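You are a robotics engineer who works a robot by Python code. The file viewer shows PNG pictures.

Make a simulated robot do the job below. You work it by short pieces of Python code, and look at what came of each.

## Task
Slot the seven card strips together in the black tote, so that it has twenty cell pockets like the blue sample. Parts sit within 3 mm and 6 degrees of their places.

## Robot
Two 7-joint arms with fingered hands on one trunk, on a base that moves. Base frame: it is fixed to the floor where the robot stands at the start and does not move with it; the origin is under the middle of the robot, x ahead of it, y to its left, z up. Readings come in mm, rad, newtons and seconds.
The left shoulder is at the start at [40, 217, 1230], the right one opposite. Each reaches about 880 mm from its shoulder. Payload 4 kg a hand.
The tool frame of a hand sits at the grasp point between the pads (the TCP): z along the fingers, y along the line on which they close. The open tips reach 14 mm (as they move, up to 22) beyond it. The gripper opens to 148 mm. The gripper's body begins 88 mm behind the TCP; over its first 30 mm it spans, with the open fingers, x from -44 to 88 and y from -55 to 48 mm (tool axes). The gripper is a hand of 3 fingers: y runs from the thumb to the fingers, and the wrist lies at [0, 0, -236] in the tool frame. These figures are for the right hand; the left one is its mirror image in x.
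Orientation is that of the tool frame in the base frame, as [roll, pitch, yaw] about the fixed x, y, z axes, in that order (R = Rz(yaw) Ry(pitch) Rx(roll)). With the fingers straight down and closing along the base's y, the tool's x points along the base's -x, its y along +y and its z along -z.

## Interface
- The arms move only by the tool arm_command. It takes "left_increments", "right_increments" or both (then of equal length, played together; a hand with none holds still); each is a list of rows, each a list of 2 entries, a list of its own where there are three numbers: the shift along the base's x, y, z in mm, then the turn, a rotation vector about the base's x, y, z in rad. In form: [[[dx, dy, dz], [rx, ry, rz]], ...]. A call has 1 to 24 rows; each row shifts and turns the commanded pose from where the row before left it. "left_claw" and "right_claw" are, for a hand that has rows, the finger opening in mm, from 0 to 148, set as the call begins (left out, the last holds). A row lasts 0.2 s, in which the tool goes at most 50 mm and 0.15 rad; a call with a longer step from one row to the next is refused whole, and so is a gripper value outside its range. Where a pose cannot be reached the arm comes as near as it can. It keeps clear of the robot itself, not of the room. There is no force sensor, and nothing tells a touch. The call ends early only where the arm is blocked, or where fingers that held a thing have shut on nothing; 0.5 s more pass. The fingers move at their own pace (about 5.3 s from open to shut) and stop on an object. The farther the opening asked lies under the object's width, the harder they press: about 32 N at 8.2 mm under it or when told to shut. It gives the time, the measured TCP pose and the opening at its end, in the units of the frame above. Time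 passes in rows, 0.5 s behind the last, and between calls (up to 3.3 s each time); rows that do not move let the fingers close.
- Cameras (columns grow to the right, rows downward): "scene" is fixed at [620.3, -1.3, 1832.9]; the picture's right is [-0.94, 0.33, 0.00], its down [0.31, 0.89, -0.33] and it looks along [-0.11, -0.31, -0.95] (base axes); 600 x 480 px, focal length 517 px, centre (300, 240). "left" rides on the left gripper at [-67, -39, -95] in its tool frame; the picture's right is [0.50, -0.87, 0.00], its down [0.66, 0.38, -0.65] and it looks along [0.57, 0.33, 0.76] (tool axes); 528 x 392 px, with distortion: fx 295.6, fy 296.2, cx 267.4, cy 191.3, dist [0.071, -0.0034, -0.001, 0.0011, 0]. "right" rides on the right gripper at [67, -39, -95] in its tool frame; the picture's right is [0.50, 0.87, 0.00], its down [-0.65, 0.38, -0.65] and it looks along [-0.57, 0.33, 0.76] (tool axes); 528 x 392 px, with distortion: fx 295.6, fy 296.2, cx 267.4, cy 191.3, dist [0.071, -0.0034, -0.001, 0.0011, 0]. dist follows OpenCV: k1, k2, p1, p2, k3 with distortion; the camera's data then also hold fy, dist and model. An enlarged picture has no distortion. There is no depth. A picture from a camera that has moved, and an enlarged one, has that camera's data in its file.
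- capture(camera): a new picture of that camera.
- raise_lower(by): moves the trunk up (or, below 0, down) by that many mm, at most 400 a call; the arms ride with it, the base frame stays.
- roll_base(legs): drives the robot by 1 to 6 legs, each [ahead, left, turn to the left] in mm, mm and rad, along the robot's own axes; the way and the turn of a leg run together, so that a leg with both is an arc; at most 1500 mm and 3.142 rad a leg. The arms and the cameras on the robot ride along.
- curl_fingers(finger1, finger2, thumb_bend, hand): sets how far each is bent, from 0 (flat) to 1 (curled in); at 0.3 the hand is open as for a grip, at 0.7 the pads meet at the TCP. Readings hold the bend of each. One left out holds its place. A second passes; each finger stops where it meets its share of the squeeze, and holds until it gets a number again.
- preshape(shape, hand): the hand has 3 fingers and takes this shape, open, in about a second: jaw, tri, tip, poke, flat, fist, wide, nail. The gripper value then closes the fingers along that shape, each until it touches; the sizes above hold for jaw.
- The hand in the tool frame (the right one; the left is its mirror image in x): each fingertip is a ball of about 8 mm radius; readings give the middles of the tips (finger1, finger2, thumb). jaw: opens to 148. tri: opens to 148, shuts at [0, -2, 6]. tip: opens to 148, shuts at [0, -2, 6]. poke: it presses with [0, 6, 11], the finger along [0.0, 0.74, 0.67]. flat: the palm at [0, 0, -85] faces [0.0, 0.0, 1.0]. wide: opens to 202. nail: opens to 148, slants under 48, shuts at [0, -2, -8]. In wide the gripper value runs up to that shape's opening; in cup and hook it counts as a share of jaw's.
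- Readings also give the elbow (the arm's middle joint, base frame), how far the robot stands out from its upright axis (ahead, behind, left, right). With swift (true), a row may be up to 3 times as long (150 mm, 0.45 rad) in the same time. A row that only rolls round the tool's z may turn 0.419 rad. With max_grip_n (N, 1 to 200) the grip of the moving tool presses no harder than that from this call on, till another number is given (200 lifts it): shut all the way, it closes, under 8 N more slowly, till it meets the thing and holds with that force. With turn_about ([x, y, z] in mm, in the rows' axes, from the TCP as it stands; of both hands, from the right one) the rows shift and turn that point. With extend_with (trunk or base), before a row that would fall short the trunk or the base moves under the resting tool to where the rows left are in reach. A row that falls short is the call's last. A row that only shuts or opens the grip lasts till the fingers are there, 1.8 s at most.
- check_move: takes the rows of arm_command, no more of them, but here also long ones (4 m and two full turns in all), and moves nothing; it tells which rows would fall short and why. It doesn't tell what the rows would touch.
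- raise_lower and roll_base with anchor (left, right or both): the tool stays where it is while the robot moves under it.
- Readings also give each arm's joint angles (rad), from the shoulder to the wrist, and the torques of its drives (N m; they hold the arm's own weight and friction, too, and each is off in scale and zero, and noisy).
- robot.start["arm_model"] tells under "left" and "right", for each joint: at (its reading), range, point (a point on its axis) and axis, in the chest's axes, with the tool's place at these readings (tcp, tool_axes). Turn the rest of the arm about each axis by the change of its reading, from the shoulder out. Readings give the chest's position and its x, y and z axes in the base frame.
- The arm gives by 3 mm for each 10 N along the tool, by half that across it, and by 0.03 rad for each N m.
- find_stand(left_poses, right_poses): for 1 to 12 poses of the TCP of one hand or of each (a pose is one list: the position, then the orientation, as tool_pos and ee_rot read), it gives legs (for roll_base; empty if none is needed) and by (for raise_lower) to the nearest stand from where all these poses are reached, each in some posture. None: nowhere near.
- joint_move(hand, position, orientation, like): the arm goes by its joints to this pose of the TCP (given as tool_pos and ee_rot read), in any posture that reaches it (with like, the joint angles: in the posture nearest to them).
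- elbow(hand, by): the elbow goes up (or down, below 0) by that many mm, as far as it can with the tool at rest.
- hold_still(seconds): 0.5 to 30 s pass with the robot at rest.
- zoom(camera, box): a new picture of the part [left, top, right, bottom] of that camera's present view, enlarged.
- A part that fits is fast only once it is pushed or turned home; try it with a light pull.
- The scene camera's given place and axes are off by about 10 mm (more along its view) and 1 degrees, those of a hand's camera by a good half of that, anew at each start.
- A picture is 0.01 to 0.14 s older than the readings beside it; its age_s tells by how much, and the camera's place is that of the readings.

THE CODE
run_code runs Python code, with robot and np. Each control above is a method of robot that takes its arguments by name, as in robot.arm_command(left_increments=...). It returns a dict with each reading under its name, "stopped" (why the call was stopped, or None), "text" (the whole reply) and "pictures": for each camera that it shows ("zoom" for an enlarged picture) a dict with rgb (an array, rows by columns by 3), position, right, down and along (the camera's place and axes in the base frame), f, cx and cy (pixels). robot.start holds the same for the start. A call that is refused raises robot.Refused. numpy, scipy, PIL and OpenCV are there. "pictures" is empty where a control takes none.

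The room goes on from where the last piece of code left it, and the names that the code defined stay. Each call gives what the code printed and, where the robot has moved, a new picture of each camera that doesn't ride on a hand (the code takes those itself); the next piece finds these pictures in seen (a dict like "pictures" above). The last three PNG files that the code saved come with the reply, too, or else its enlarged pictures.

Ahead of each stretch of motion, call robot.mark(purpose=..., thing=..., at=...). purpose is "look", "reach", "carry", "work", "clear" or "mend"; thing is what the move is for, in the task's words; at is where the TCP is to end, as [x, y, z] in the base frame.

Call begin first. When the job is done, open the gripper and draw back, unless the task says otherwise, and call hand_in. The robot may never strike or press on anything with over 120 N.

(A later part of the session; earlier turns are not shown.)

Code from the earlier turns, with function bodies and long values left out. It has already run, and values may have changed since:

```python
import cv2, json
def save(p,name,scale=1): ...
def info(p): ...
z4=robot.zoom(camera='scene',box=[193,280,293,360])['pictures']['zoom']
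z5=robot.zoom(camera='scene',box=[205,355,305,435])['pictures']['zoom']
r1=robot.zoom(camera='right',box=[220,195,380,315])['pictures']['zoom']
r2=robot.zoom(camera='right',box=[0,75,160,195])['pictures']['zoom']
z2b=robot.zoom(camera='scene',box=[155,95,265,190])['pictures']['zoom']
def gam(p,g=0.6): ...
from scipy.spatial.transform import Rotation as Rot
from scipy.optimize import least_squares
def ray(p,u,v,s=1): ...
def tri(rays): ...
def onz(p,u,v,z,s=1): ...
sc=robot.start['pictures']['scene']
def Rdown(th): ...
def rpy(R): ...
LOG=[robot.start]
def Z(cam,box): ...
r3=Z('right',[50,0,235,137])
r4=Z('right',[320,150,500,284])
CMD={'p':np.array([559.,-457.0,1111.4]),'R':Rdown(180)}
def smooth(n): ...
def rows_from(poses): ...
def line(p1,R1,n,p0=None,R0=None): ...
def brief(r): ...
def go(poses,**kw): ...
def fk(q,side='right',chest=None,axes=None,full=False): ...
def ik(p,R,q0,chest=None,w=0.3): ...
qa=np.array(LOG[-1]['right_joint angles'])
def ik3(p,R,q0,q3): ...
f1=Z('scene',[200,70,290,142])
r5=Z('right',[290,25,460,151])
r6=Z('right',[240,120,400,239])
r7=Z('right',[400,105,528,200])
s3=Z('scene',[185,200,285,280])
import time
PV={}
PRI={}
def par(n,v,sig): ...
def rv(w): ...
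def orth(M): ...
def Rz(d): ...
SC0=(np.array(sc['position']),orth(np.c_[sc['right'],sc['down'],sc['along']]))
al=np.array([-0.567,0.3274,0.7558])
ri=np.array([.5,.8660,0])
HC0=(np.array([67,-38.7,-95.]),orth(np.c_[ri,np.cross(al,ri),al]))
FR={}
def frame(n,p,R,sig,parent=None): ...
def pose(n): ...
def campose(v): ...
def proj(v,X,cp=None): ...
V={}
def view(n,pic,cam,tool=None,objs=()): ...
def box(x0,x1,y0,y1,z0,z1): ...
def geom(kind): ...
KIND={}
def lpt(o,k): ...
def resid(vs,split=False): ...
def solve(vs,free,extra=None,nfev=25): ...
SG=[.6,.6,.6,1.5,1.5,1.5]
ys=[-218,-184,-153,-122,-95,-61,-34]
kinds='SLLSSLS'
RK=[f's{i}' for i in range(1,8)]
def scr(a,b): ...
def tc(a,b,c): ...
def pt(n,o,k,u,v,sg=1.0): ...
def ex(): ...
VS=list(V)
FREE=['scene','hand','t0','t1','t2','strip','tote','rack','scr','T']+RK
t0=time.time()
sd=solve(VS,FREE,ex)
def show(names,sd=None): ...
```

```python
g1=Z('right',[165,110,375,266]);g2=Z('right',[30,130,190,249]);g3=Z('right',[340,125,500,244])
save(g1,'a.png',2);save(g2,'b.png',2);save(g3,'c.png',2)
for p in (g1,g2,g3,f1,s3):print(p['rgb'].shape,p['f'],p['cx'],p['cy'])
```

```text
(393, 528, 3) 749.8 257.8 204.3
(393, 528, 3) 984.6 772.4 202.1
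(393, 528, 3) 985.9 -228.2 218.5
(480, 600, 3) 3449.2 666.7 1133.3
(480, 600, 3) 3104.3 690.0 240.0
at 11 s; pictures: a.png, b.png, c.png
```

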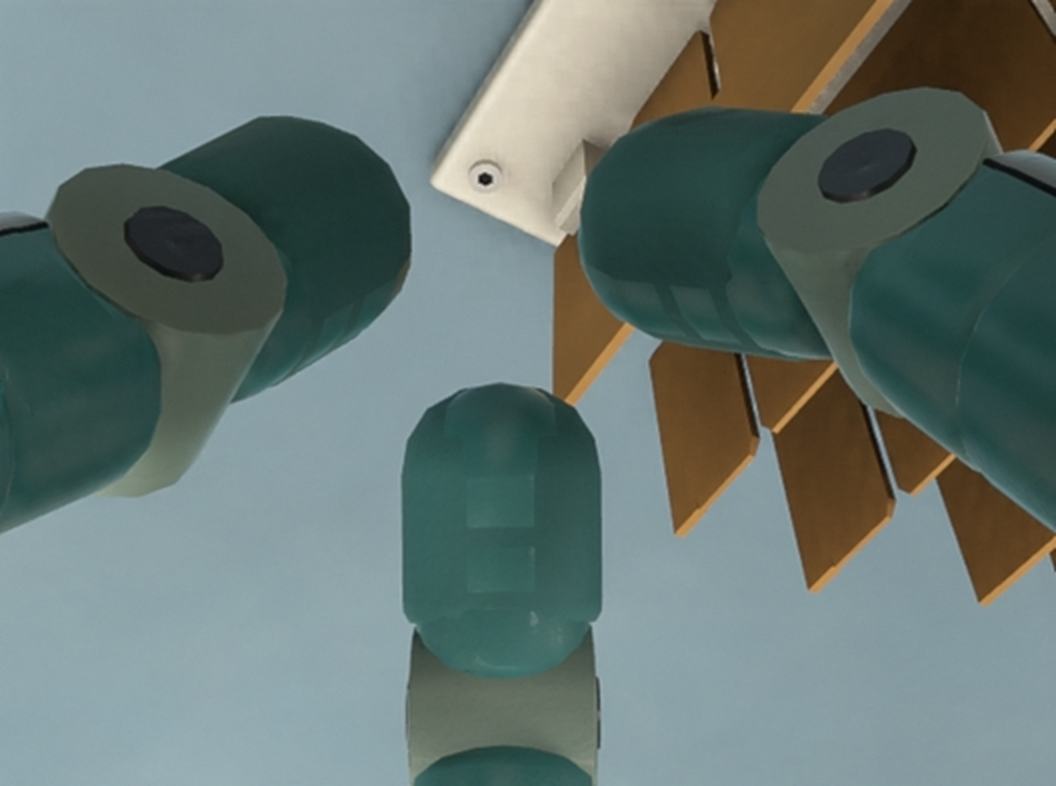

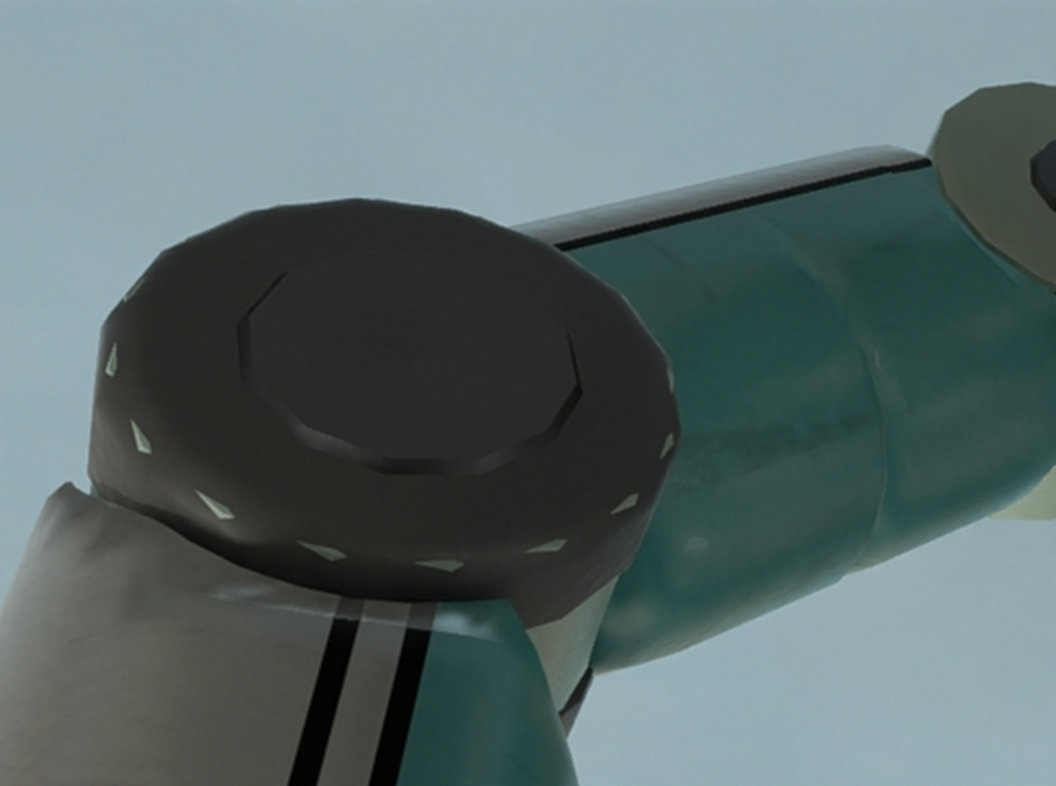

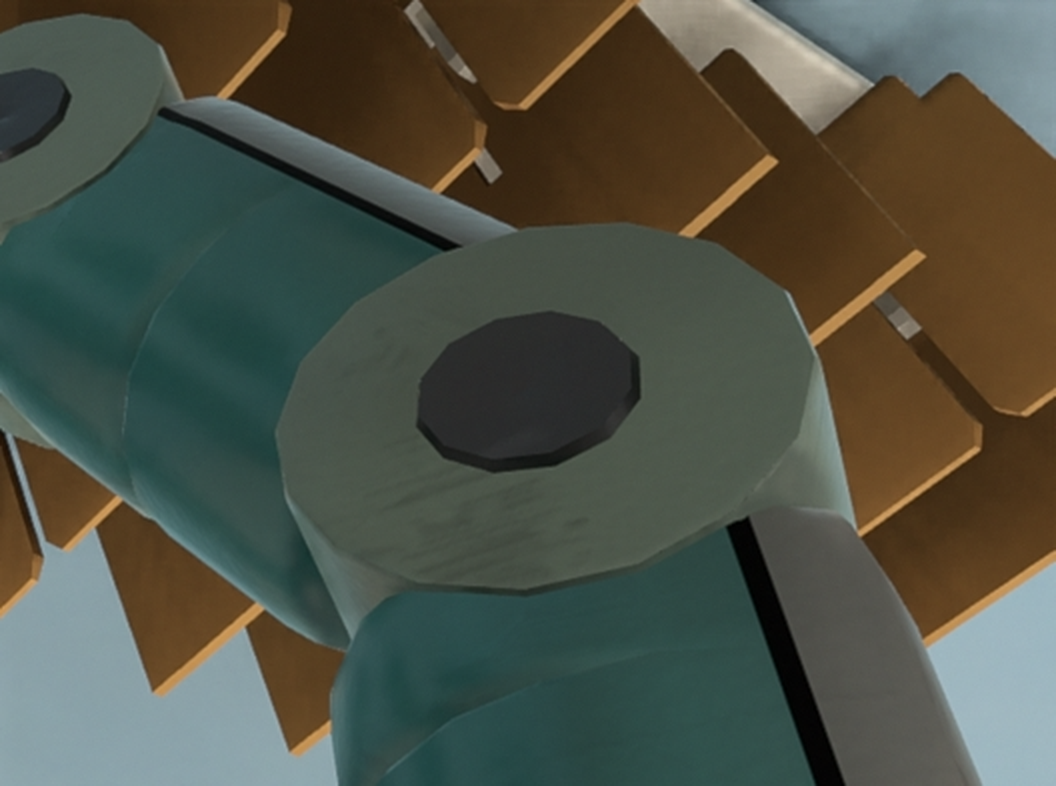

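```python
par('pins',[30,-5,9,50,-30,10],[10,10,3,10,10,3])
def pin(phi,j,s):
    def f():
        r_,z_,w_=PV['pins'][3*j:3*j+3];a=np.radians(phi);return np.array([r_*np.cos(a)-s*w_*np.sin(a),r_*np.sin(a)+s*w_*np.cos(a),z_])
    return f
view('g1',g1,'hand','t2');view('g3',g3,'hand','t2',RK);view('f1',f1,'scene')
pt('g1','t2',pin(30,0,-1),867,162,1.5);pt('g3','t2',pin(30,1,-1),528,381,2);pt('g1','t2',pin(150,0,-1),601,711,2);pt('g1','t2',pin(150,0,1),405,716,2)
pt('f1','t1',pin(30,0,1),843,564,1);pt('f1','t1',pin(30,1,1),946,442,1);pt('f1','t1',pin(150,0,-1),446,680,1);pt('f1','t1',pin(150,1,-1),336,620,1)
tipc=lambda a,r_=16.8:[r_*np.cos(np.radians(a)),r_*np.sin(np.radians(a)),5.9]
for a,g,f in((30,(678,222),(733,555)),(150,(502,471),(507,622)),(270,(315,232),(560,410))):
    pt('g1','t2',tipc(a),*g,4);pt('f1','t1',tipc(a),*f,3)
VS=list(V);FREE+=['pins'];sd=solve(VS,FREE,ex);show(FREE,sd)
for n in('g1','g3','f1'):print(n,resid([n]))
from scipy.ndimage import map_coordinates,gaussian_filter
def visible(X,o,objs,eps=0.05):
    vis=np.ones(len(X),bool)
    for n in objs:
        p,R=pose(n);B=geom(KIND[n])[1];a=(X-p)@R;d=(o-p)@R-a;d[np.abs(d)<1e-9]=1e-9
        t1=(B[None,:,0]+eps-a[:,None])/d[:,None];t2=(B[None,:,1]-eps-a[:,None])/d[:,None]
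        tn=np.minimum(t1,t2).max(2);tf=np.maximum(t1,t2).min(2);vis&=~((tf>np.maximum(tn,0))&(tn<1)).any(1)
    return vis
def samples(v,o,step=5):
    cp=campose(v);p,R=pose(o);E=geom(KIND[o])[0]@R.T+p;h,w=v['pic']['rgb'].shape[:2];I=[];X=[];D=[]
    for i,e in enumerate(E):
        if ((e-cp[0])@cp[1][:,2]).min()<10:continue
        u=proj(v,e,cp);L=np.linalg.norm(u[1]-u[0])
        if L<5:continue
        n=max(1,min(1500,int((L-4)/step)));t=(2+(np.arange(n)+.5)/n*(L-4))/L;X.append(e[0]+t[:,None]*(e[1]-e[0]));I+=[i]*n;D+=[(u[1]-u[0])/L]*n
    if not X:return np.zeros(0,int),np.zeros((0,2)),np.zeros((0,2))
    X=np.vstack(X);I=np.array(I);D=np.array(D);U=proj(v,X,cp);m=(U[:,0]>3)&(U[:,0]<w-3)&(U[:,1]>3)&(U[:,1]<h-3)
    X,I,D,U=X[m],I[m],D[m],U[m];m=visible(X,cp[0],v['objs']+v.get('occ',[]));return I[m],U[m],D[m]
def orange(rgb):
    a=rgb.astype(float);return ((a[...,0]-a[...,2])/(a[...,0]+a[...,2]+10)>0.2)&(a[...,0]>a[...,1]*1.1)
def measure(n,rng=4,sg=1.5,thr=2.0):
    v=V[n];rgb=v['pic']['rgb'];im=gaussian_filter(255*(rgb/255.)**0.8,(.6,.6,0));S={o:samples(v,o) for o in v['objs']};om=orange(rgb).astype(float)
    DS=[samples(v,o,1.5) for o in v['objs']+v.get('occ',[])];v['edges']={}
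    if not DS:return
    AU=np.vstack([s[1] for s in DS]);AI=np.concatenate([s[0]+1000*k for k,s in enumerate(DS)])
    if not len(AU):return
    from scipy.spatial import cKDTree;kt=cKDTree(AU);ts=np.arange(-rng-1,rng+1.01,.25)
    for k,o in enumerate(v['objs']):
        I,U,D=S[o]
        if not len(I):continue
        N=np.c_[-D[:,1],D[:,0]];pr=0
        for s in(-1.5,-.5,.5,1.5):
            Q=U[:,None]+ts[None,:,None]*N[:,None]+s*D[:,None]-.5;pr=pr+np.stack([map_coordinates(im[...,c],[Q[...,1],Q[...,0]],order=1,mode='nearest') for c in range(3)],-1)/4
        g=np.linalg.norm(pr[:,4:]-pr[:,:-4],axis=2)/1.73;tt=ts[2:-2];g=gaussian_filter(g,(0,1.2))
        pk=np.zeros_like(g,bool);pk[:,1:-1]=(g[:,1:-1]>=g[:,:-2])&(g[:,1:-1]>g[:,2:]);pk&=(g>thr)&(g>.25*g.max(1,keepdims=True))
        sc_=np.where(pk,np.sqrt(g)*np.exp(-.5*(tt/(rng*.6))**2),0);j=sc_.argmax(1);ok=sc_.max(1)>0;j=np.clip(j,1,len(tt)-2);a=np.arange(len(j))
        den=g[a,j-1]-2*g[a,j]+g[a,j+1];off=tt[j]+.25*np.clip(.5*(g[a,j-1]-g[a,j+1])/np.where(den==0,-1,den),-1,1);M=U+off[:,None]*N
        for i in np.where(ok)[0]:
            nb=[x for x in kt.query_ball_point(M[i],max(1.8,abs(off[i]))) if AI[x]!=I[i]+1000*k]
            if nb:ok[i]=False
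        oa=map_coordinates(om,[(M+2*N)[:,1]-.5,(M+2*N)[:,0]-.5],order=0,mode='nearest')+map_coordinates(om,[(M-2*N)[:,1]-.5,(M-2*N)[:,0]-.5],order=0,mode='nearest')
        ok&=(oa>0) if KIND[o]!='T' else (oa==0)
        if v.get('mask') is not None: ok&=map_coordinates(v['mask'].astype(float),[M[:,1]-.5,M[:,0]-.5],order=0,mode='nearest')==0
        v['edges'][o]=(I[ok],M[ok],sg)
def automask(n,polys=()):
    a=gaussian_filter(V[n]['pic']['rgb'].astype(float),(1.5,1.5,0));m=((a[...,1]>a[...,0]*1.07+3)&(a[...,1]>a[...,2]*1.0))|((a[...,1]>a[...,0]*1.5+3)&(a[...,1]>a[...,2]*.9))
    m=cv2.morphologyEx(m.astype(np.uint8),cv2.MORPH_OPEN,np.ones((7,7),np.uint8));m=cv2.morphologyEx(m,cv2.MORPH_CLOSE,np.ones((15,15),np.uint8));m=cv2.dilate(m,np.ones((9,9),np.uint8))
    for p in polys:cv2.fillPoly(m,[(np.array(p)/2).astype(np.int32)],1)
    V[n]['mask']=m
def overlay(n,fn=None,s=2,g=.7,pts=True):
    v=V[n];im=cv2.resize(gam(v['pic'],g),None,fx=s,fy=s,interpolation=cv2.INTER_CUBIC)
    for o in v['objs']+v.get('occ',[]):
        for u in samples(v,o,1.5)[1]:im[int(u[1]*s),int(u[0]*s)]=(255,0,0) if KIND[o]=='T' else (0,0,255)
        if pts and o in v['edges']:
            for u in v['edges'][o][1]:cv2.circle(im,(int(u[0]*s),int(u[1]*s)),1,(0,255,0),-1)
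    if fn:save(im,fn)
    return im
PV['strip'][2]=61;PV['strip'][4]=28;PV['strip'][8]=30.5
overlay('r5','a.png');overlay('z2b','b.png');overlay('r4','c.png')
```

```text
scene [12.75  6.51  6.02 21.06  5.71  5.7 ] sd [1.96 2.15 2.42 2.27 2.05 2.31]
hand [-0.71  2.64  0.94 -1.29  5.36 10.75] sd [0.35 0.3  0.69 1.6  1.49 2.18]
t0 [ 390.35 -347.75 1110.92] [ 179.91   -0.01 -179.99] d [ 0.35 -0.45 -0.48 -0.95 -0.91 -0.4 ] sd [0.52 0.49 0.47 1.17 1.21 1.08]
t1 [ 558.05 -456.36 1112.01] [ 179.83   -0.04 -180.  ] d [-0.25 -0.06  0.01  0.3  -0.34 -0.55] sd [0.46 0.48 0.46 1.16 1.21 1.04]
t2 [ 640.22 -259.77 1030.13] [-179.95   -0.12  175.81] d [-0.18  0.43  0.53  0.86  1.12  0.43] sd [0.5  0.5  0.46 1.28 1.3  1.14]
strip [138.37 110.44  57.     2.2   27.     6.     5.     2.8   28.5    2.  ] sd [ 0.44  0.36 10.    1.    3.    3.    3.    1.    5.    1.  ]
tote [116.52 145.84  42.61   2.2    5.     2.2    3.     6.5    8.     3.    38.  ] sd [0.48 0.64 0.7  1.   2.   1.   1.   3.   4.   3.   5.  ]
rack [ 680.23 -106.58  861.52] [-0.   -0.   -4.73] d [ 14.23  18.42 -22.48  -0.     0.    -9.27] sd [0.92 0.98 1.06 0.1  0.1  2.32]
scr [ 50.92 115.69] sd [0.16 0.35]
T [ 628.18 -550.93  852.71] [ 0.   -0.   15.69] d [ 11.18   9.07 -27.29   0.    -0.    12.03] sd [0.83 0.81 1.25 0.1  0.1  2.97]
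s1 [ 672.01 -203.99  921.59] [ 0.02  0.01 -4.78] d [ 15.01  14.01 -18.41   0.31   0.16 -10.07] sd [ 0.75  0.72  0.94 93.1   7.36  3.57]
s2 [ 674.91 -168.48  921.6 ] [ 0.01  0.   -4.75] d [ 15.31  15.52 -18.4    0.12   0.06  -9.65] sd [ 0.8   0.79  0.94 93.13  7.34  3.02]
s3 [ 677.62 -136.73  921.62] [ 0.01  0.01 -4.8 ] d [ 15.42  16.27 -18.38   0.24   0.12 -10.43] sd [ 0.84  0.87  0.94 93.07  7.37  3.  ]
s4 [ 680.25 -104.73  921.57] [ 0.   0.  -4.8] d [ 15.45  17.27 -18.43   0.08   0.04 -10.42] sd [ 0.89  0.95  0.94 93.07  7.37  3.33]
s5 [682.57 -76.68 921.6 ] [ 0.    0.   -4.65] d [ 15.17  18.32 -18.4    0.05   0.03  -7.78] sd [ 0.94  1.03  0.95 93.28  7.26  3.67]
s6 [685.54 -41.22 921.58] [-0.01 -0.   -4.75] d [ 15.54  19.78 -18.42  -0.14  -0.07  -9.6 ] sd [ 1.    1.12  0.95 93.14  7.34  3.29]
s7 [687.81 -13.09 921.58] [-0.  -0.  -4.7] d [ 15.21  20.91 -18.42  -0.04  -0.02  -8.77] sd [ 1.06  1.19  0.95 93.2   7.31  3.89]
pins [ 33.2   -9.85   8.55  47.1  -40.25   8.93] sd [0.18 0.55 0.18 0.24 0.79 0.47]
g1 [-0.06 -0.57 -0.54  0.79  0.89  0.    0.05  0.67 -0.1  -1.15 -0.2  -0.08]
g3 [-0.01  0.18]
f1 [-0.17 -0.16 -0.15  0.03  0.66  0.06 -0.07  0.36 -0.05 -0.61 -0.65 -0.54 -0.54  0.73]
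at 11 s; pictures: a.png, b.png, c.png
```

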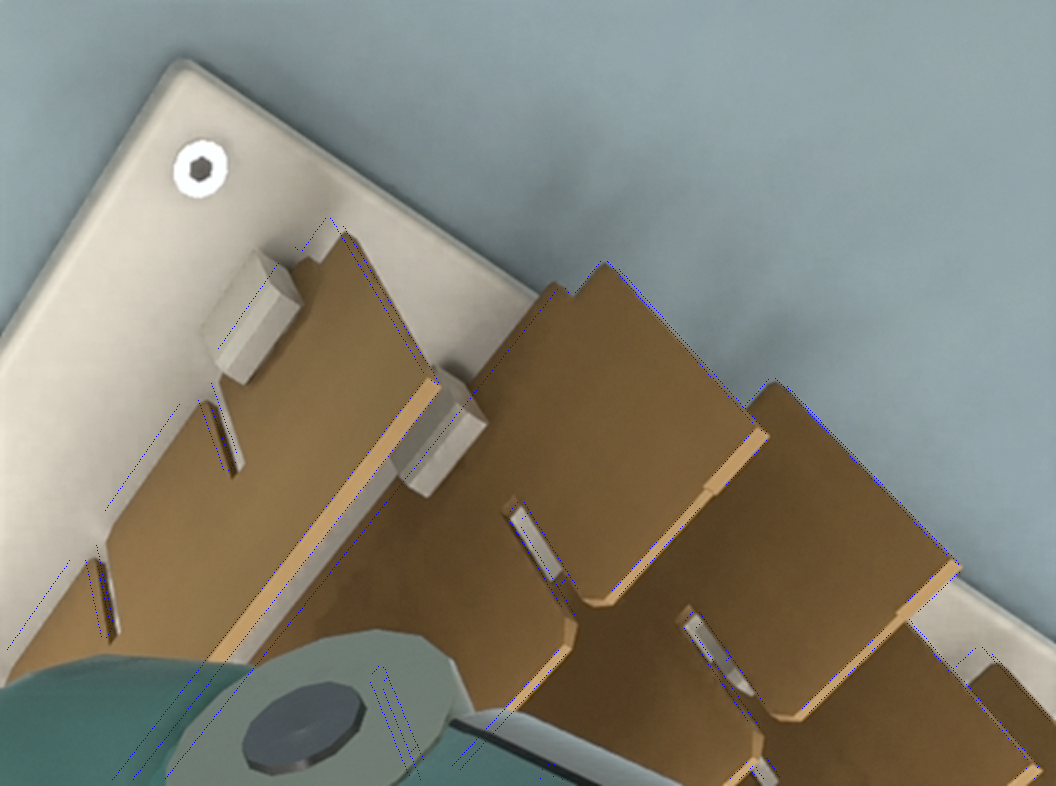

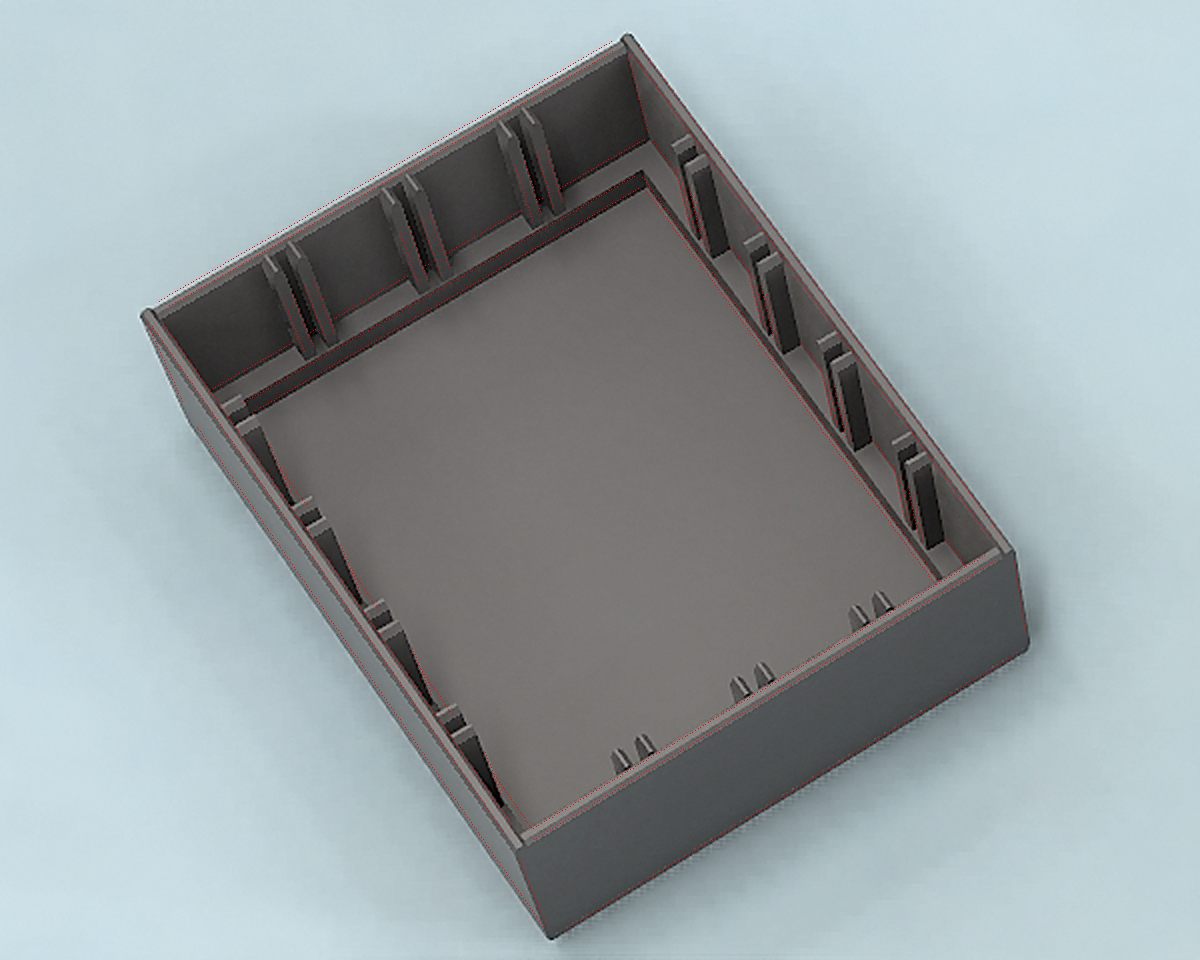

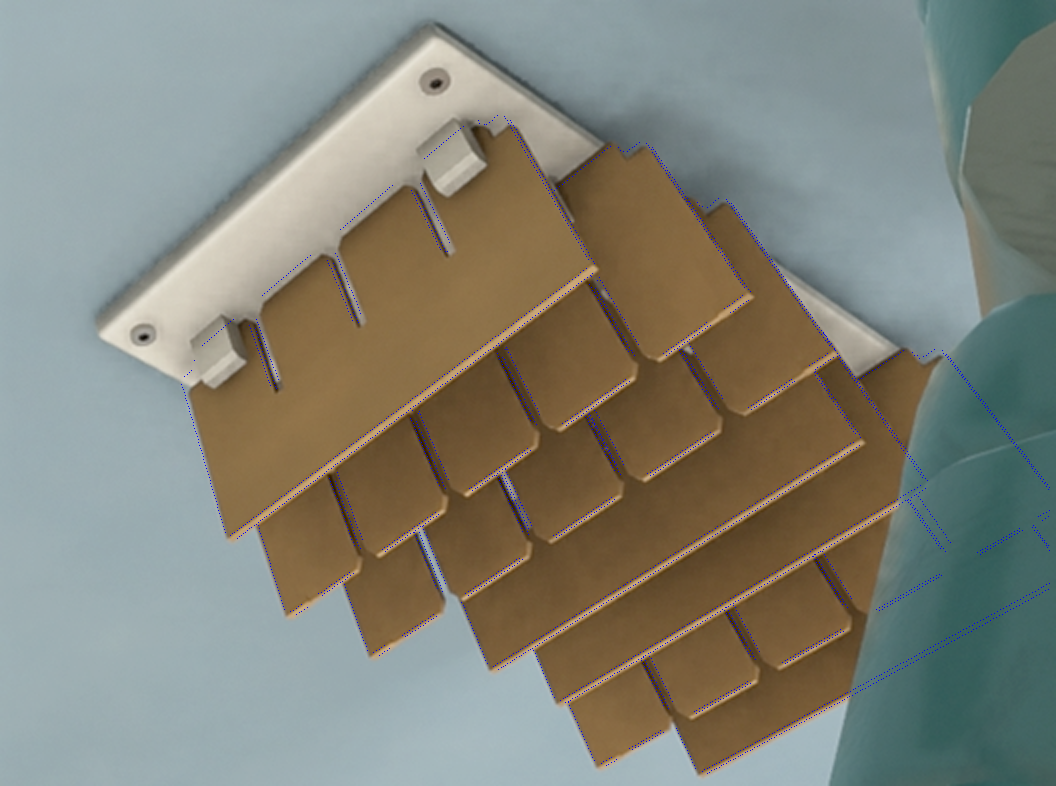

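```python
for n,s_ in zip(RK,[1,-1,-1,-1,1,-1,1]):PV[n][3]=40*s_
PV['strip'][2]=60;PV['strip'][8]=30;PV['strip'][3]=2.1;PV['strip'][7]=2.5
for n in('r1','r2','r3','r4','r5','r6','r7','g3'):automask(n)
V['r2']['mask']=None;V['r3']['mask']=None
m=np.zeros((393,528),np.uint8);cv2.fillPoly(m,[np.array([[0,0],[236,0],[236,45],[160,150],[158,215],[128,392],[0,392]])],1);V['r2']['mask']=m
SV=['z4','z5','r1','r4','r5','r6','r7','g3']
for rng in(6,4,2.5):
    for n in SV:measure(n,rng)
    sd=solve(VS,FREE+['tt'],ex)
show(FREE+['tt'],sd)
for n,x in resid(VS,True).items():print(n,len(x),np.median(abs(x)).round(2))
overlay('r5','a.png');overlay('z4','b.png');overlay('r3','c.png',g=.5)
```

```text
scene [13.18  6.57  7.11 21.71  5.9   5.33] sd [1.49 1.71 2.19 1.67 1.38 2.15]
hand [-0.83  2.77  0.92 -0.52  6.4  10.98] sd [0.31 0.25 0.64 1.16 1.07 2.09]
t0 [ 390.32 -347.78 1110.95] [ 179.87   -0.02 -179.99] d [ 0.32 -0.48 -0.45 -0.35 -0.63 -0.41] sd [0.51 0.46 0.43 0.99 1.09 0.95]
t1 [ 558.08 -456.32 1111.94] [ 179.86   -0.03 -179.99] d [-0.22 -0.02 -0.06 -0.09 -0.54 -0.5 ] sd [0.44 0.45 0.42 1.   1.07 0.94]
t2 [ 640.23 -259.74 1030.2 ] [-179.94   -0.12  175.8 ] d [-0.17  0.46  0.6   0.64  1.12  0.36] sd [0.49 0.48 0.42 0.98 1.07 0.94]
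strip [138.79 110.83  61.24   2.07  27.98   5.9    7.88   2.8   31.52   2.  ] sd [0.38 0.3  0.22 0.03 0.08 0.18 0.18 0.04 0.24 1.  ]
tote [116.67 146.01  42.76   2.2    5.     2.2    3.     6.5    8.     3.    38.  ] sd [0.46 0.61 0.69 1.   2.   1.   1.   3.   4.   3.   5.  ]
rack [ 680.52 -106.15  860.47] [-0.    0.   -4.76] d [ 14.52  18.85 -23.53  -0.     0.    -9.73] sd [0.79 0.87 0.92 0.1  0.1  2.18]
scr [ 51.03 115.94] sd [0.15 0.32]
T [ 628.23 -551.18  851.85] [-0.   -0.   15.68] d [ 11.23   8.82 -28.15   0.    -0.    11.87] sd [0.72 0.75 1.14 0.1  0.1  2.88]
s1 [ 672.29 -203.72  920.99] [ 1.9   0.01 -4.77] d [ 15.29  14.28 -19.01  33.16  -2.44  -9.97] sd [0.65 0.65 0.8  1.73 0.87 2.21]
s2 [ 675.22 -168.17  921.01] [-1.6   0.01 -4.77] d [ 15.62  15.83 -18.99 -27.79   2.28  -9.96] sd [0.69 0.71 0.8  1.74 0.82 2.18]
s3 [ 677.89 -136.32  921.01] [-1.6   0.01 -4.77] d [ 15.69  16.68 -18.99 -27.78   2.28  -9.91] sd [0.74 0.78 0.8  1.89 0.79 2.19]
s4 [ 680.53 -104.3   920.99] [-1.84  0.01 -4.77] d [ 15.73  17.7  -19.01 -32.06   2.63  -9.97] sd [0.79 0.85 0.81 1.99 0.8  2.24]
s5 [682.85 -76.27 921.  ] [ 1.75  0.01 -4.76] d [ 15.45  18.73 -19.    30.44  -2.16  -9.77] sd [0.83 0.91 0.81 2.1  0.84 2.27]
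s6 [685.9  -40.69 921.01] [-1.57 -0.02 -4.75] d [ 15.9   20.31 -18.99 -27.29   1.84  -9.65] sd [0.89 1.   0.81 1.99 0.88 2.24]
s7 [688.24 -12.52 920.97] [ 1.88 -0.01 -4.75] d [ 15.64  21.48 -19.03  32.65  -2.69  -9.52] sd [0.94 1.07 0.82 2.08 0.91 2.3 ]
pins [ 33.19  -9.82   8.5   47.07 -40.18   8.79] sd [0.18 0.55 0.18 0.22 0.76 0.44]
tt [1.32] sd [0.03]
z4 832 0.09
z5 765 0.06
z2b 12 0.31
r1 748 0.16
r2 8 0.48
r3 6 0.22
r4 649 0.19
r5 372 0.17
r6 367 0.1
r7 373 0.19
g1 12 0.44
g3 366 0.13
f1 14 0.29
at 11 s; pictures: a.png, b.png, c.png
```

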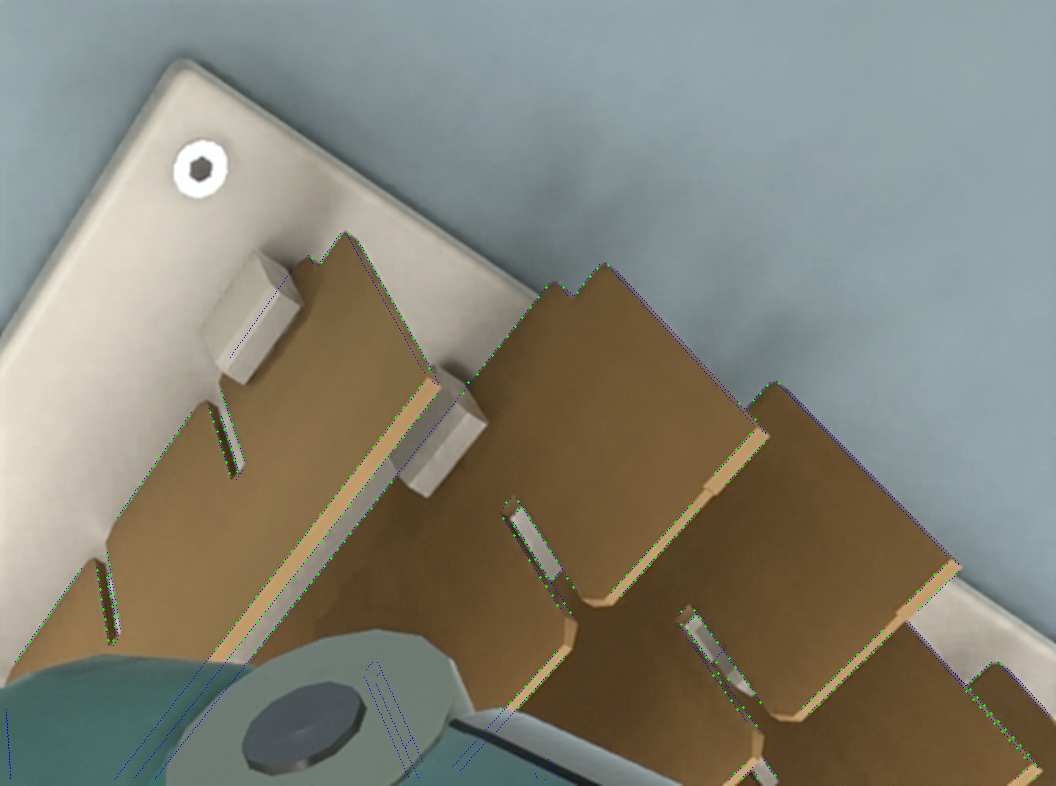

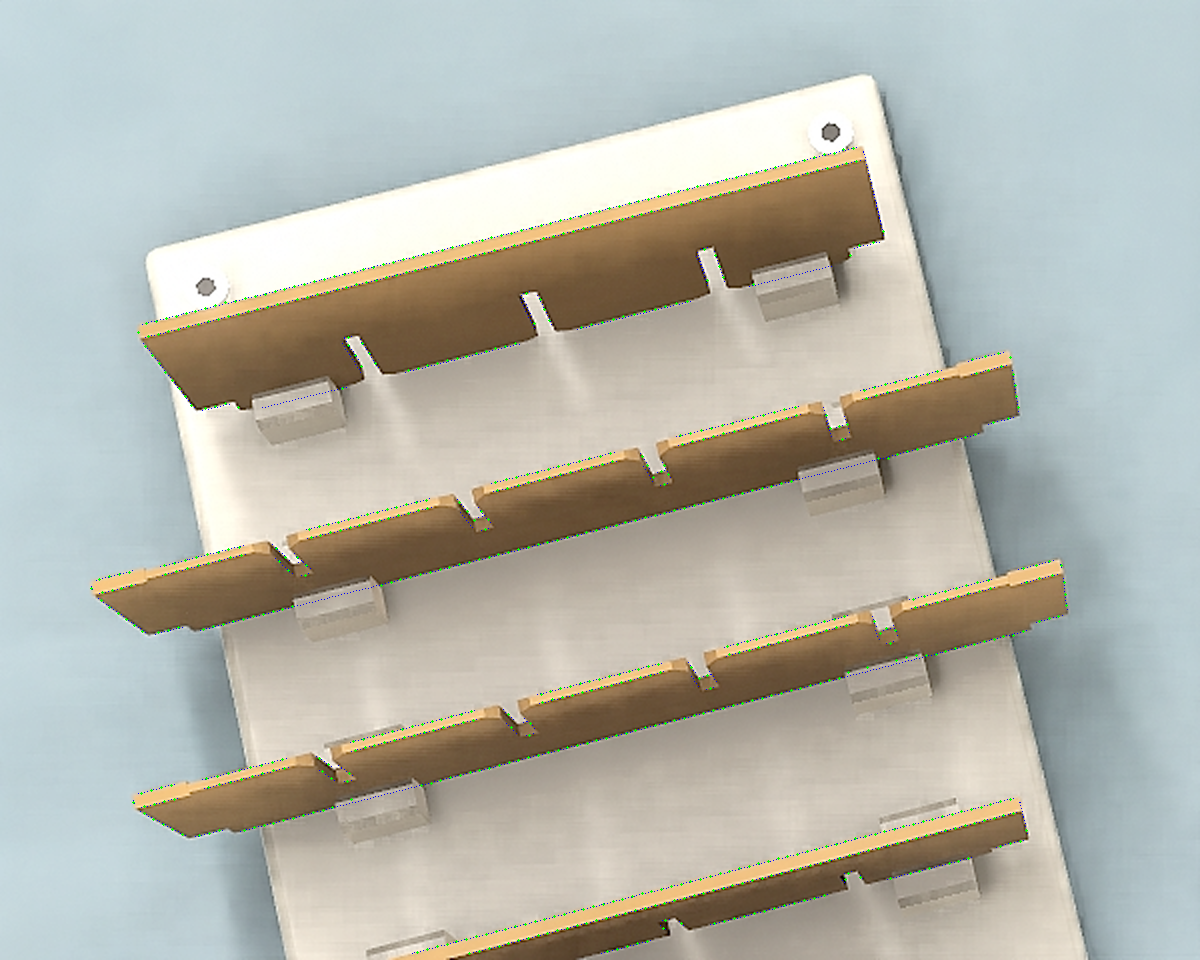

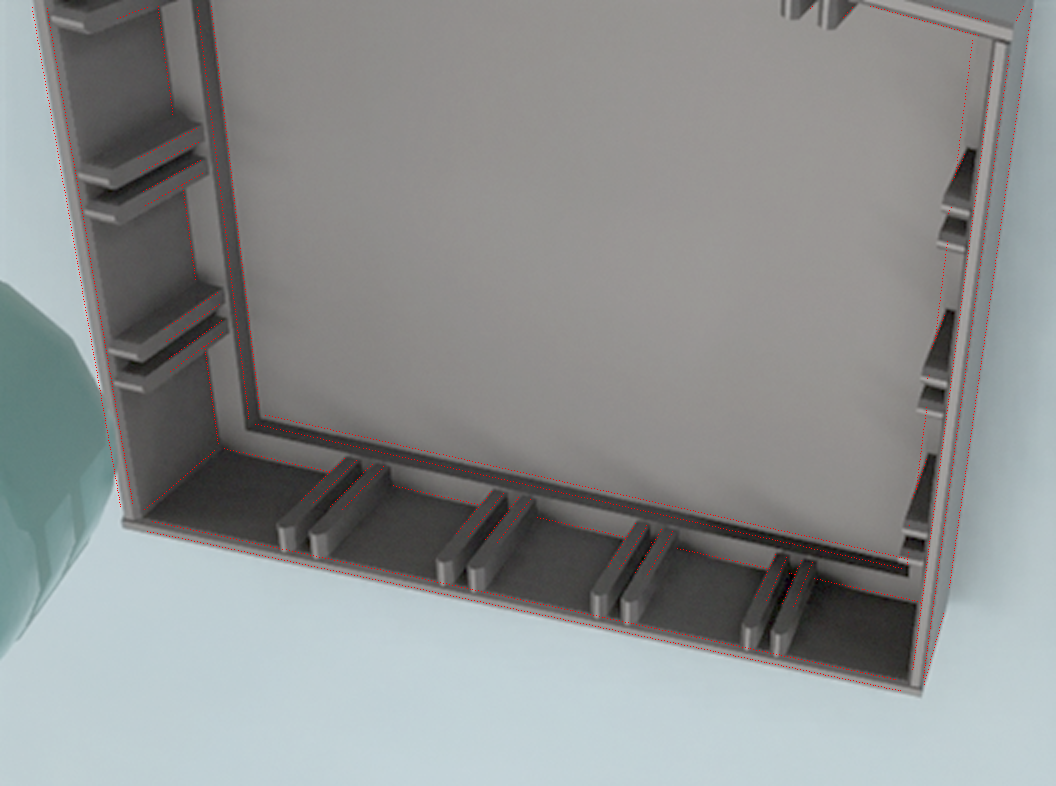

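```python
geom0=geom
par('tote',[117,145,42.5,2.5,5,2.4,2.8,5.5,10,3,40.5],[1,1,3,.5,1,1,1,2,3,2,3]);par('tote2',[1.4,2.5,1.0],[.5,1,.5]) # ridge width, bevel height, rib flat
def geom(kind):
    if kind!='T':return geom0(kind)
    pt=PV['strip'][4];W,L,Ht,tw,rd,rt,gg,lw,lz,fz,rz=PV['tote'];rw,cb,rf=PV['tote2'];w=W/2;l=L/2;E=[];B=[]
    def rect(a,b,z,m=0):
        return [[[-a+m,s*b,z],[a-m,s*b,z]] for s in(-1,1)]+[[[s*a,-b+m,z],[s*a,b-m,z]] for s in(-1,1)]
    a=(tw-rw)/2
    E+=rect(w-a,l-a,Ht,3)+rect(w-tw+a,l-tw+a,Ht,2)+rect(w,l,Ht-cb,3)+rect(w-tw,l-tw,Ht-cb,2)+rect(w,l,0,2)+rect(w-tw,l-tw,lz)+rect(w-tw-lw,l-tw-lw,lz)+rect(w-tw-lw,l-tw-lw,fz)
    for s in(-1,1):
        for u in(-1,1):E.append([[s*w,u*l,4],[s*w,u*l,Ht-3]]);E.append([[s*(w-tw),u*(l-tw),lz],[s*(w-tw),u*(l-tw),Ht-3]])
        B+=[box(s*w,s*(w-tw),-l,l,0,Ht-cb),box(-w,w,s*l,s*(l-tw),0,Ht-cb),box(s*(w-a),s*(w-tw+a),-l,l,0,Ht),box(-w,w,s*(l-a),s*(l-tw+a),0,Ht),box(s*w,s*(w-tw-lw),-l,l,0,lz),box(-w,w,s*l,s*(l-tw-lw),0,lz)]
        for u in(-1,1):
            for x in (np.arange(3)-1)*pt:
                c=x+u*(gg+rt)/2
                B+=[box(c-rt/2,c+rt/2,s*(l-tw+.5),s*(l-tw-rd),lz-1,rz-3),box(c-rf/2,c+rf/2,s*(l-tw+.5),s*(l-tw-rd),lz-1,rz)]
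                for k in(-.5,.5):E+=[[[c+k*rt,s*(l-tw-rd),lz+1],[c+k*rt,s*(l-tw-rd),rz-4]],[[c+k*rf,s*(l-tw-rd),rz],[c+k*rf,s*(l-tw),rz]]]
            for y in (np.arange(4)-1.5)*pt:
                c=y+u*(gg+rt)/2
                B+=[box(s*(w-tw+.5),s*(w-tw-rd),c-rt/2,c+rt/2,lz-1,rz-3),box(s*(w-tw+.5),s*(w-tw-rd),c-rf/2,c+rf/2,lz-1,rz)]
                for k in(-.5,.5):E+=[[[s*(w-tw-rd),c+k*rt,lz+1],[s*(w-tw-rd),c+k*rt,rz-4]],[[s*(w-tw-rd),c+k*rf,rz],[s*(w-tw),c+k*rf,rz]]]
    B.append(box(-w,w,-l,l,0,fz))
    return np.array(E,float),np.array(B,float)
def lc(a,b,j):
    def f():
        W,L,Ht,tw,rd,rt,gg,lw,lz,fz,rz=PV['tote'];d=tw+(lw if j else 0);return np.array([a*(W/2-d),b*(L/2-d),fz if j==2 else lz])
    return f
for a in [('z2b',-1,-1,0,650,141),('z2b',-1,-1,1,643,170),('z2b',-1,-1,2,647,189),('r3',1,-1,0,221,449),('r3',1,-1,1,247,431),('r3',1,-1,2,261,418)]:pt(a[0],'T',lc(*a[1:4]),a[4],a[5],.7)
PRI['strip'][0][4]=28;PRI['strip'][1][4]=.02
FREE+=['tt','tote2'];TV=['z2b','r2','r3']
sd=solve(TV,['T','tote','tote2'])
for rng in(3,3,2,2):
    for n in TV:measure(n,rng,thr=1.2)
    sd=solve(TV,['T','tote','tote2'])
sd=solve(VS,FREE,ex);show(FREE,sd)
for n,x in resid(TV,True).items():print(n,len(x),np.median(abs(x)).round(2))
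overlay('z2b','a.png',g=.5);overlay('r3','b.png',g=.5)
# thumb pins in tool frame
def toolray(n,u,v):
    o,R=campose(V[n]);p=V[n]['pic'];d=R@np.array([(u/2-p['cx'])/p['f'],(v/2-p['cy'])/p['f'],1]);q,S=pose(V[n]['tool']);return S.T@(o-q),S.T@d
def onplane(o,d,ax,val):return o+d*(val-o[ax])/d[ax]
view('g2',g2,'hand','t2')
for w in(8.5,9.5):print('thumb pin',onplane(*toolray('g1',174,241),0,w),onplane(*toolray('g2',410,352),0,w+2))
for uv in[(50,210),(85,168),(125,164),(175,175),(260,232),(286,280)]:print('hub',onplane(*toolray('g1',*uv),0,8.7))
for uv in[(162,167),(250,120),(300,117),(355,137),(410,210)]:
    o,d=toolray('g1',*uv);d/=np.linalg.norm(d);print('sil',onplane(o,d,0,0),np.linalg.norm(np.cross(np.array(tipc(270))-o,d)))
```

```text
scene [14.4   9.25  6.92 18.91  7.13  4.82] sd [1.01 0.91 1.04 1.   0.76 2.06]
hand [-0.74  2.71  0.83 -0.25  6.3  11.01] sd [0.23 0.22 0.54 1.04 1.   2.07]
t0 [ 390.27 -347.76 1110.95] [ 179.87   -0.03 -179.99] d [ 0.27 -0.46 -0.45 -0.36 -0.55 -0.39] sd [0.4  0.46 0.39 0.92 1.03 0.9 ]
t1 [ 558.12 -456.37 1111.94] [ 179.86   -0.03 -179.98] d [-0.18 -0.07 -0.06 -0.1  -0.54 -0.33] sd [0.42 0.38 0.37 0.92 1.   0.89]
t2 [ 640.25 -259.72 1030.2 ] [-179.93   -0.13  175.79] d [-0.15  0.48  0.6   0.52  1.24  0.17] sd [0.42 0.43 0.38 0.98 1.04 0.92]
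strip [138.86 110.88  61.08   2.07  28.     5.89   7.82   2.8   31.46   2.  ] sd [0.14 0.11 0.14 0.03 0.02 0.19 0.18 0.04 0.22 1.  ]
tote [117.92 145.9   44.02   2.95   4.5    2.92   2.65   5.08   9.24   2.33  41.27] sd [0.13 0.16 0.18 0.07 0.07 0.08 0.1  0.06 0.17 0.2  0.25]
rack [ 680.49 -106.27  860.48] [-0.   -0.   -4.77] d [ 14.49  18.73 -23.52  -0.01  -0.    -9.97] sd [0.65 0.58 0.69 0.1  0.1  2.12]
scr [ 51.04 115.97] sd [0.07 0.13]
T [ 628.09 -551.19  851.84] [ 0.   -0.   15.69] d [ 11.09   8.81 -28.16   0.01  -0.    12.11] sd [0.6  0.5  0.7  0.1  0.1  2.08]
s1 [ 672.28 -203.74  920.85] [ 1.81  0.01 -4.78] d [ 15.28  14.26 -19.15  31.45  -2.25 -10.16] sd [0.5  0.51 0.65 1.49 0.85 2.17]
s2 [ 675.23 -168.17  920.87] [-1.73  0.01 -4.79] d [ 15.63  15.83 -19.13 -30.12   2.45 -10.21] sd [0.54 0.53 0.65 1.33 0.81 2.13]
s3 [ 677.91 -136.29  920.85] [-1.74  0.   -4.78] d [ 15.71  16.71 -19.15 -30.28   2.43 -10.21] sd [0.59 0.54 0.65 1.44 0.78 2.14]
s4 [ 680.56 -104.25  920.82] [-1.99  0.   -4.79] d [ 15.76  17.75 -19.18 -34.69   2.8  -10.29] sd [0.64 0.56 0.66 1.53 0.78 2.18]
s5 [682.88 -76.2  920.84] [ 1.6   0.01 -4.78] d [ 15.48  18.8  -19.16  27.85  -2.   -10.13] sd [0.69 0.57 0.66 1.69 0.83 2.2 ]
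s6 [685.94 -40.61 920.84] [-1.73 -0.02 -4.78] d [ 15.94  20.39 -19.16 -30.09   2.04 -10.04] sd [0.75 0.6  0.66 1.45 0.87 2.17]
s7 [688.29 -12.44 920.81] [ 1.72 -0.01 -4.77] d [ 15.69  21.56 -19.19  29.87  -2.52  -9.96] sd [0.8  0.61 0.67 1.61 0.9  2.22]
pins [ 33.23  -9.77   8.51  47.15 -40.13   8.81] sd [0.15 0.54 0.17 0.17 0.72 0.4 ]
tt [1.32] sd [0.03]
tote2 [1.44 1.33 1.79] sd [0.07 0.11 0.15]
z2b 1021 0.07
r2 354 0.07
r3 1066 0.1
thumb pin [  8.5  -28.19 -14.45] [ 10.5  -48.78 -41.92]
thumb pin [  9.5  -28.33 -15.83] [ 11.5  -48.55 -42.86]
hub [  8.7  -35.83 -16.86]
hub [  8.7  -34.87 -11.25]
hub [  8.7  -32.65  -8.99]
hub [  8.7  -29.4   -7.77]
hub [  8.7  -22.97  -9.89]
hub [  8.7  -20.6  -13.78]
sil [  0.   -29.51   5.56] 12.677483545046197
sil [  0.   -23.91  17.52] 9.963447576004949
sil [  0.   -19.79  21.57] 9.048472788727965
sil [  0.   -14.59  22.52] 8.209616752820939
sil [ 0.   -8.72 15.16] 7.880764474229094
at 11 s; pictures: a.png, b.png
```

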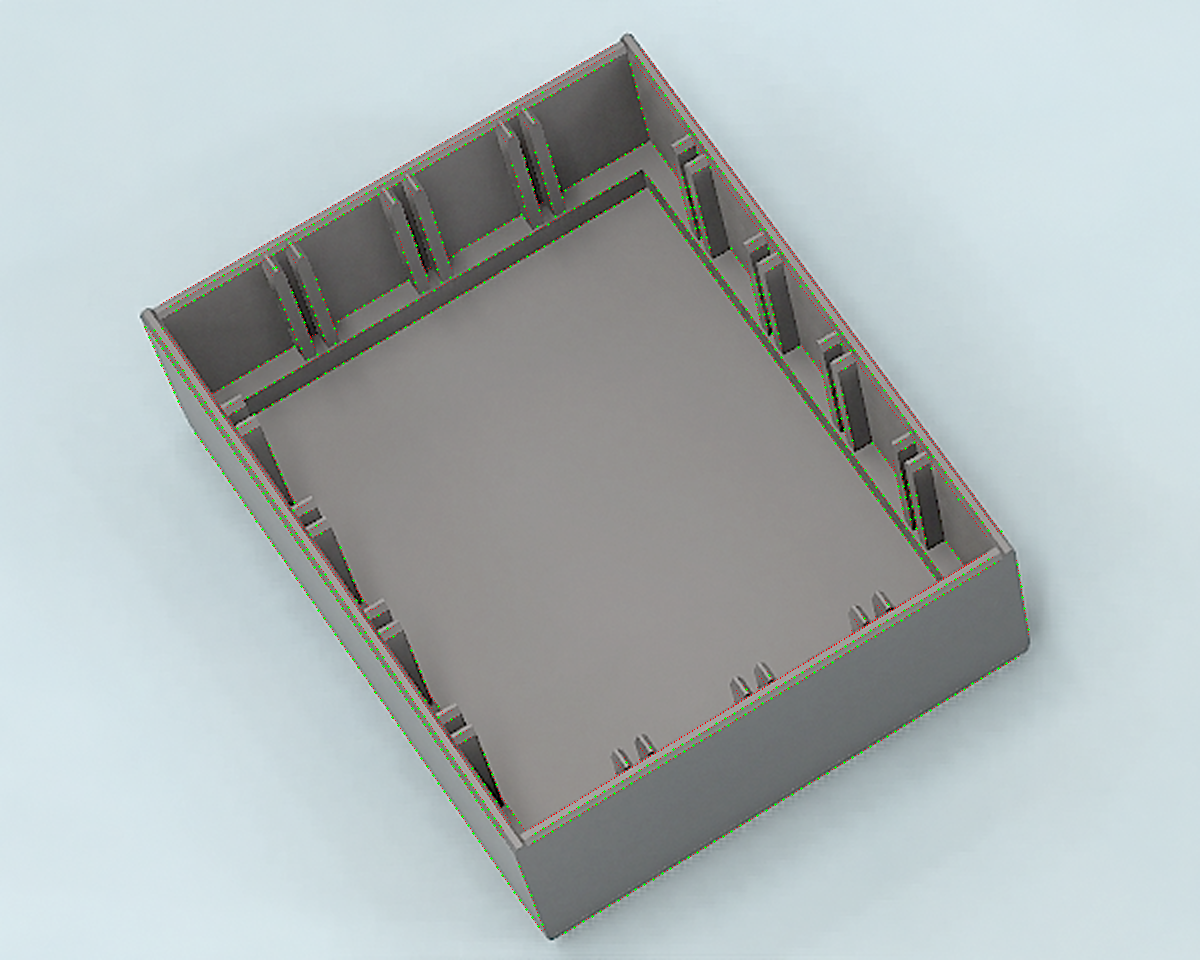

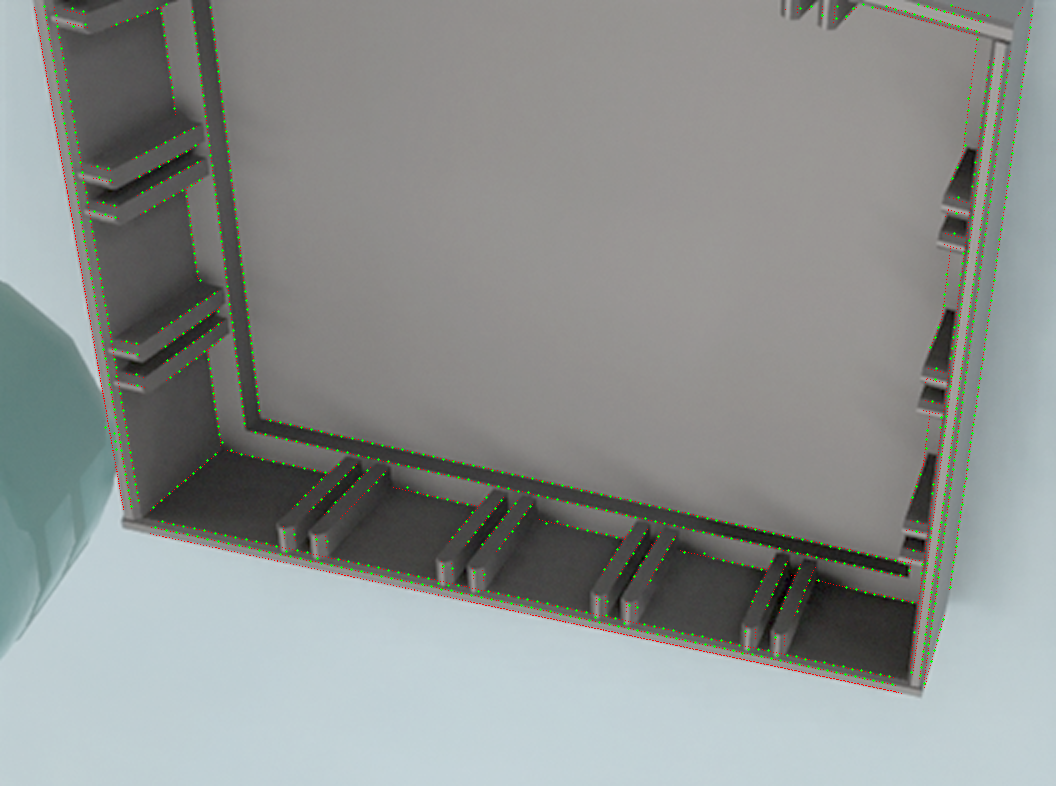

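```python
FL=np.diag([-1.,1,-1])
def grasp_pose(n,d,up=0,yo=-2.9):
    p,R=pose(n);Rt=R@FL;return p+R@np.array([0,0,-d+up])-Rt@np.array([0,yo,6]),Rt
def bez(ctrl,R1,n,r0=0,r1=1,R0=None):
    R0=CMD['R'] if R0 is None else R0
    C=np.array(ctrl,float);from scipy.special import comb;k=len(C)-1;t=np.linspace(0,1,400)
    X=sum(comb(k,i)*(t**i*(1-t)**(k-i))[:,None]*C[i] for i in range(k+1));L=np.r_[0,np.cumsum(np.linalg.norm(np.diff(X,axis=0),axis=1))];L/=L[-1]
    w=Rot.from_matrix(R1@R0.T).as_rotvec();out=[]
    for i,s in enumerate(smooth(n)):
        a=np.clip(((i+1)/n-r0)/(r1-r0),0,1);a=.5*a+.5*(.5-.5*np.cos(np.pi*a))
        out.append((np.array([np.interp(s,L,X[:,j]) for j in range(3)]),Rot.from_rotvec(a*w).as_matrix()@R0))
    return out
g,Rg=grasp_pose('s2',8,24);print(g)
P=bez([CMD['p'],g+[0,0,70],g],Rg,9)
ck=robot.check_move(right_increments=rows_from(P));print(ck['text'])
robot.mark(purpose='reach',thing='first long card strip',at=grasp_pose('s2',8)[0].tolist())
r=go(P)
c4=robot.capture(camera='right')['pictures']['right'];save(c4,'c.png',2)
```

```text
[ 675.53 -164.62  942.77]
every row is in reach
right fingertips at the last pose, as now bent (base frame): [[662.0, -156.0, 937.0], [690.0, -158.0, 937.0], [674.0, -182.0, 937.0]]
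t 13.8 stopped None pos [ 674.2 -162.8  943.2] meas-cmd [-1.33  1.82  0.43] rot err mrad [ 1.45 -2.22  1.92]
 gap 17.5 tips [[14.7, 7.8, 5.2], [-13.4, 8.5, 6.2], [0.7, -18.0, 5.9]] 
 q [ 1.45  0.33 -1.55  1.61 -2.32  1.93  2.3 ] tau [18.67 -0.03  5.68  0.95  0.13 -0.02 -0.11] elbow [ 561.3 -415.8 1187.1] chest [ 174.5 -107.4 1228.8]
at 14 s; pictures: scene, c.png
```

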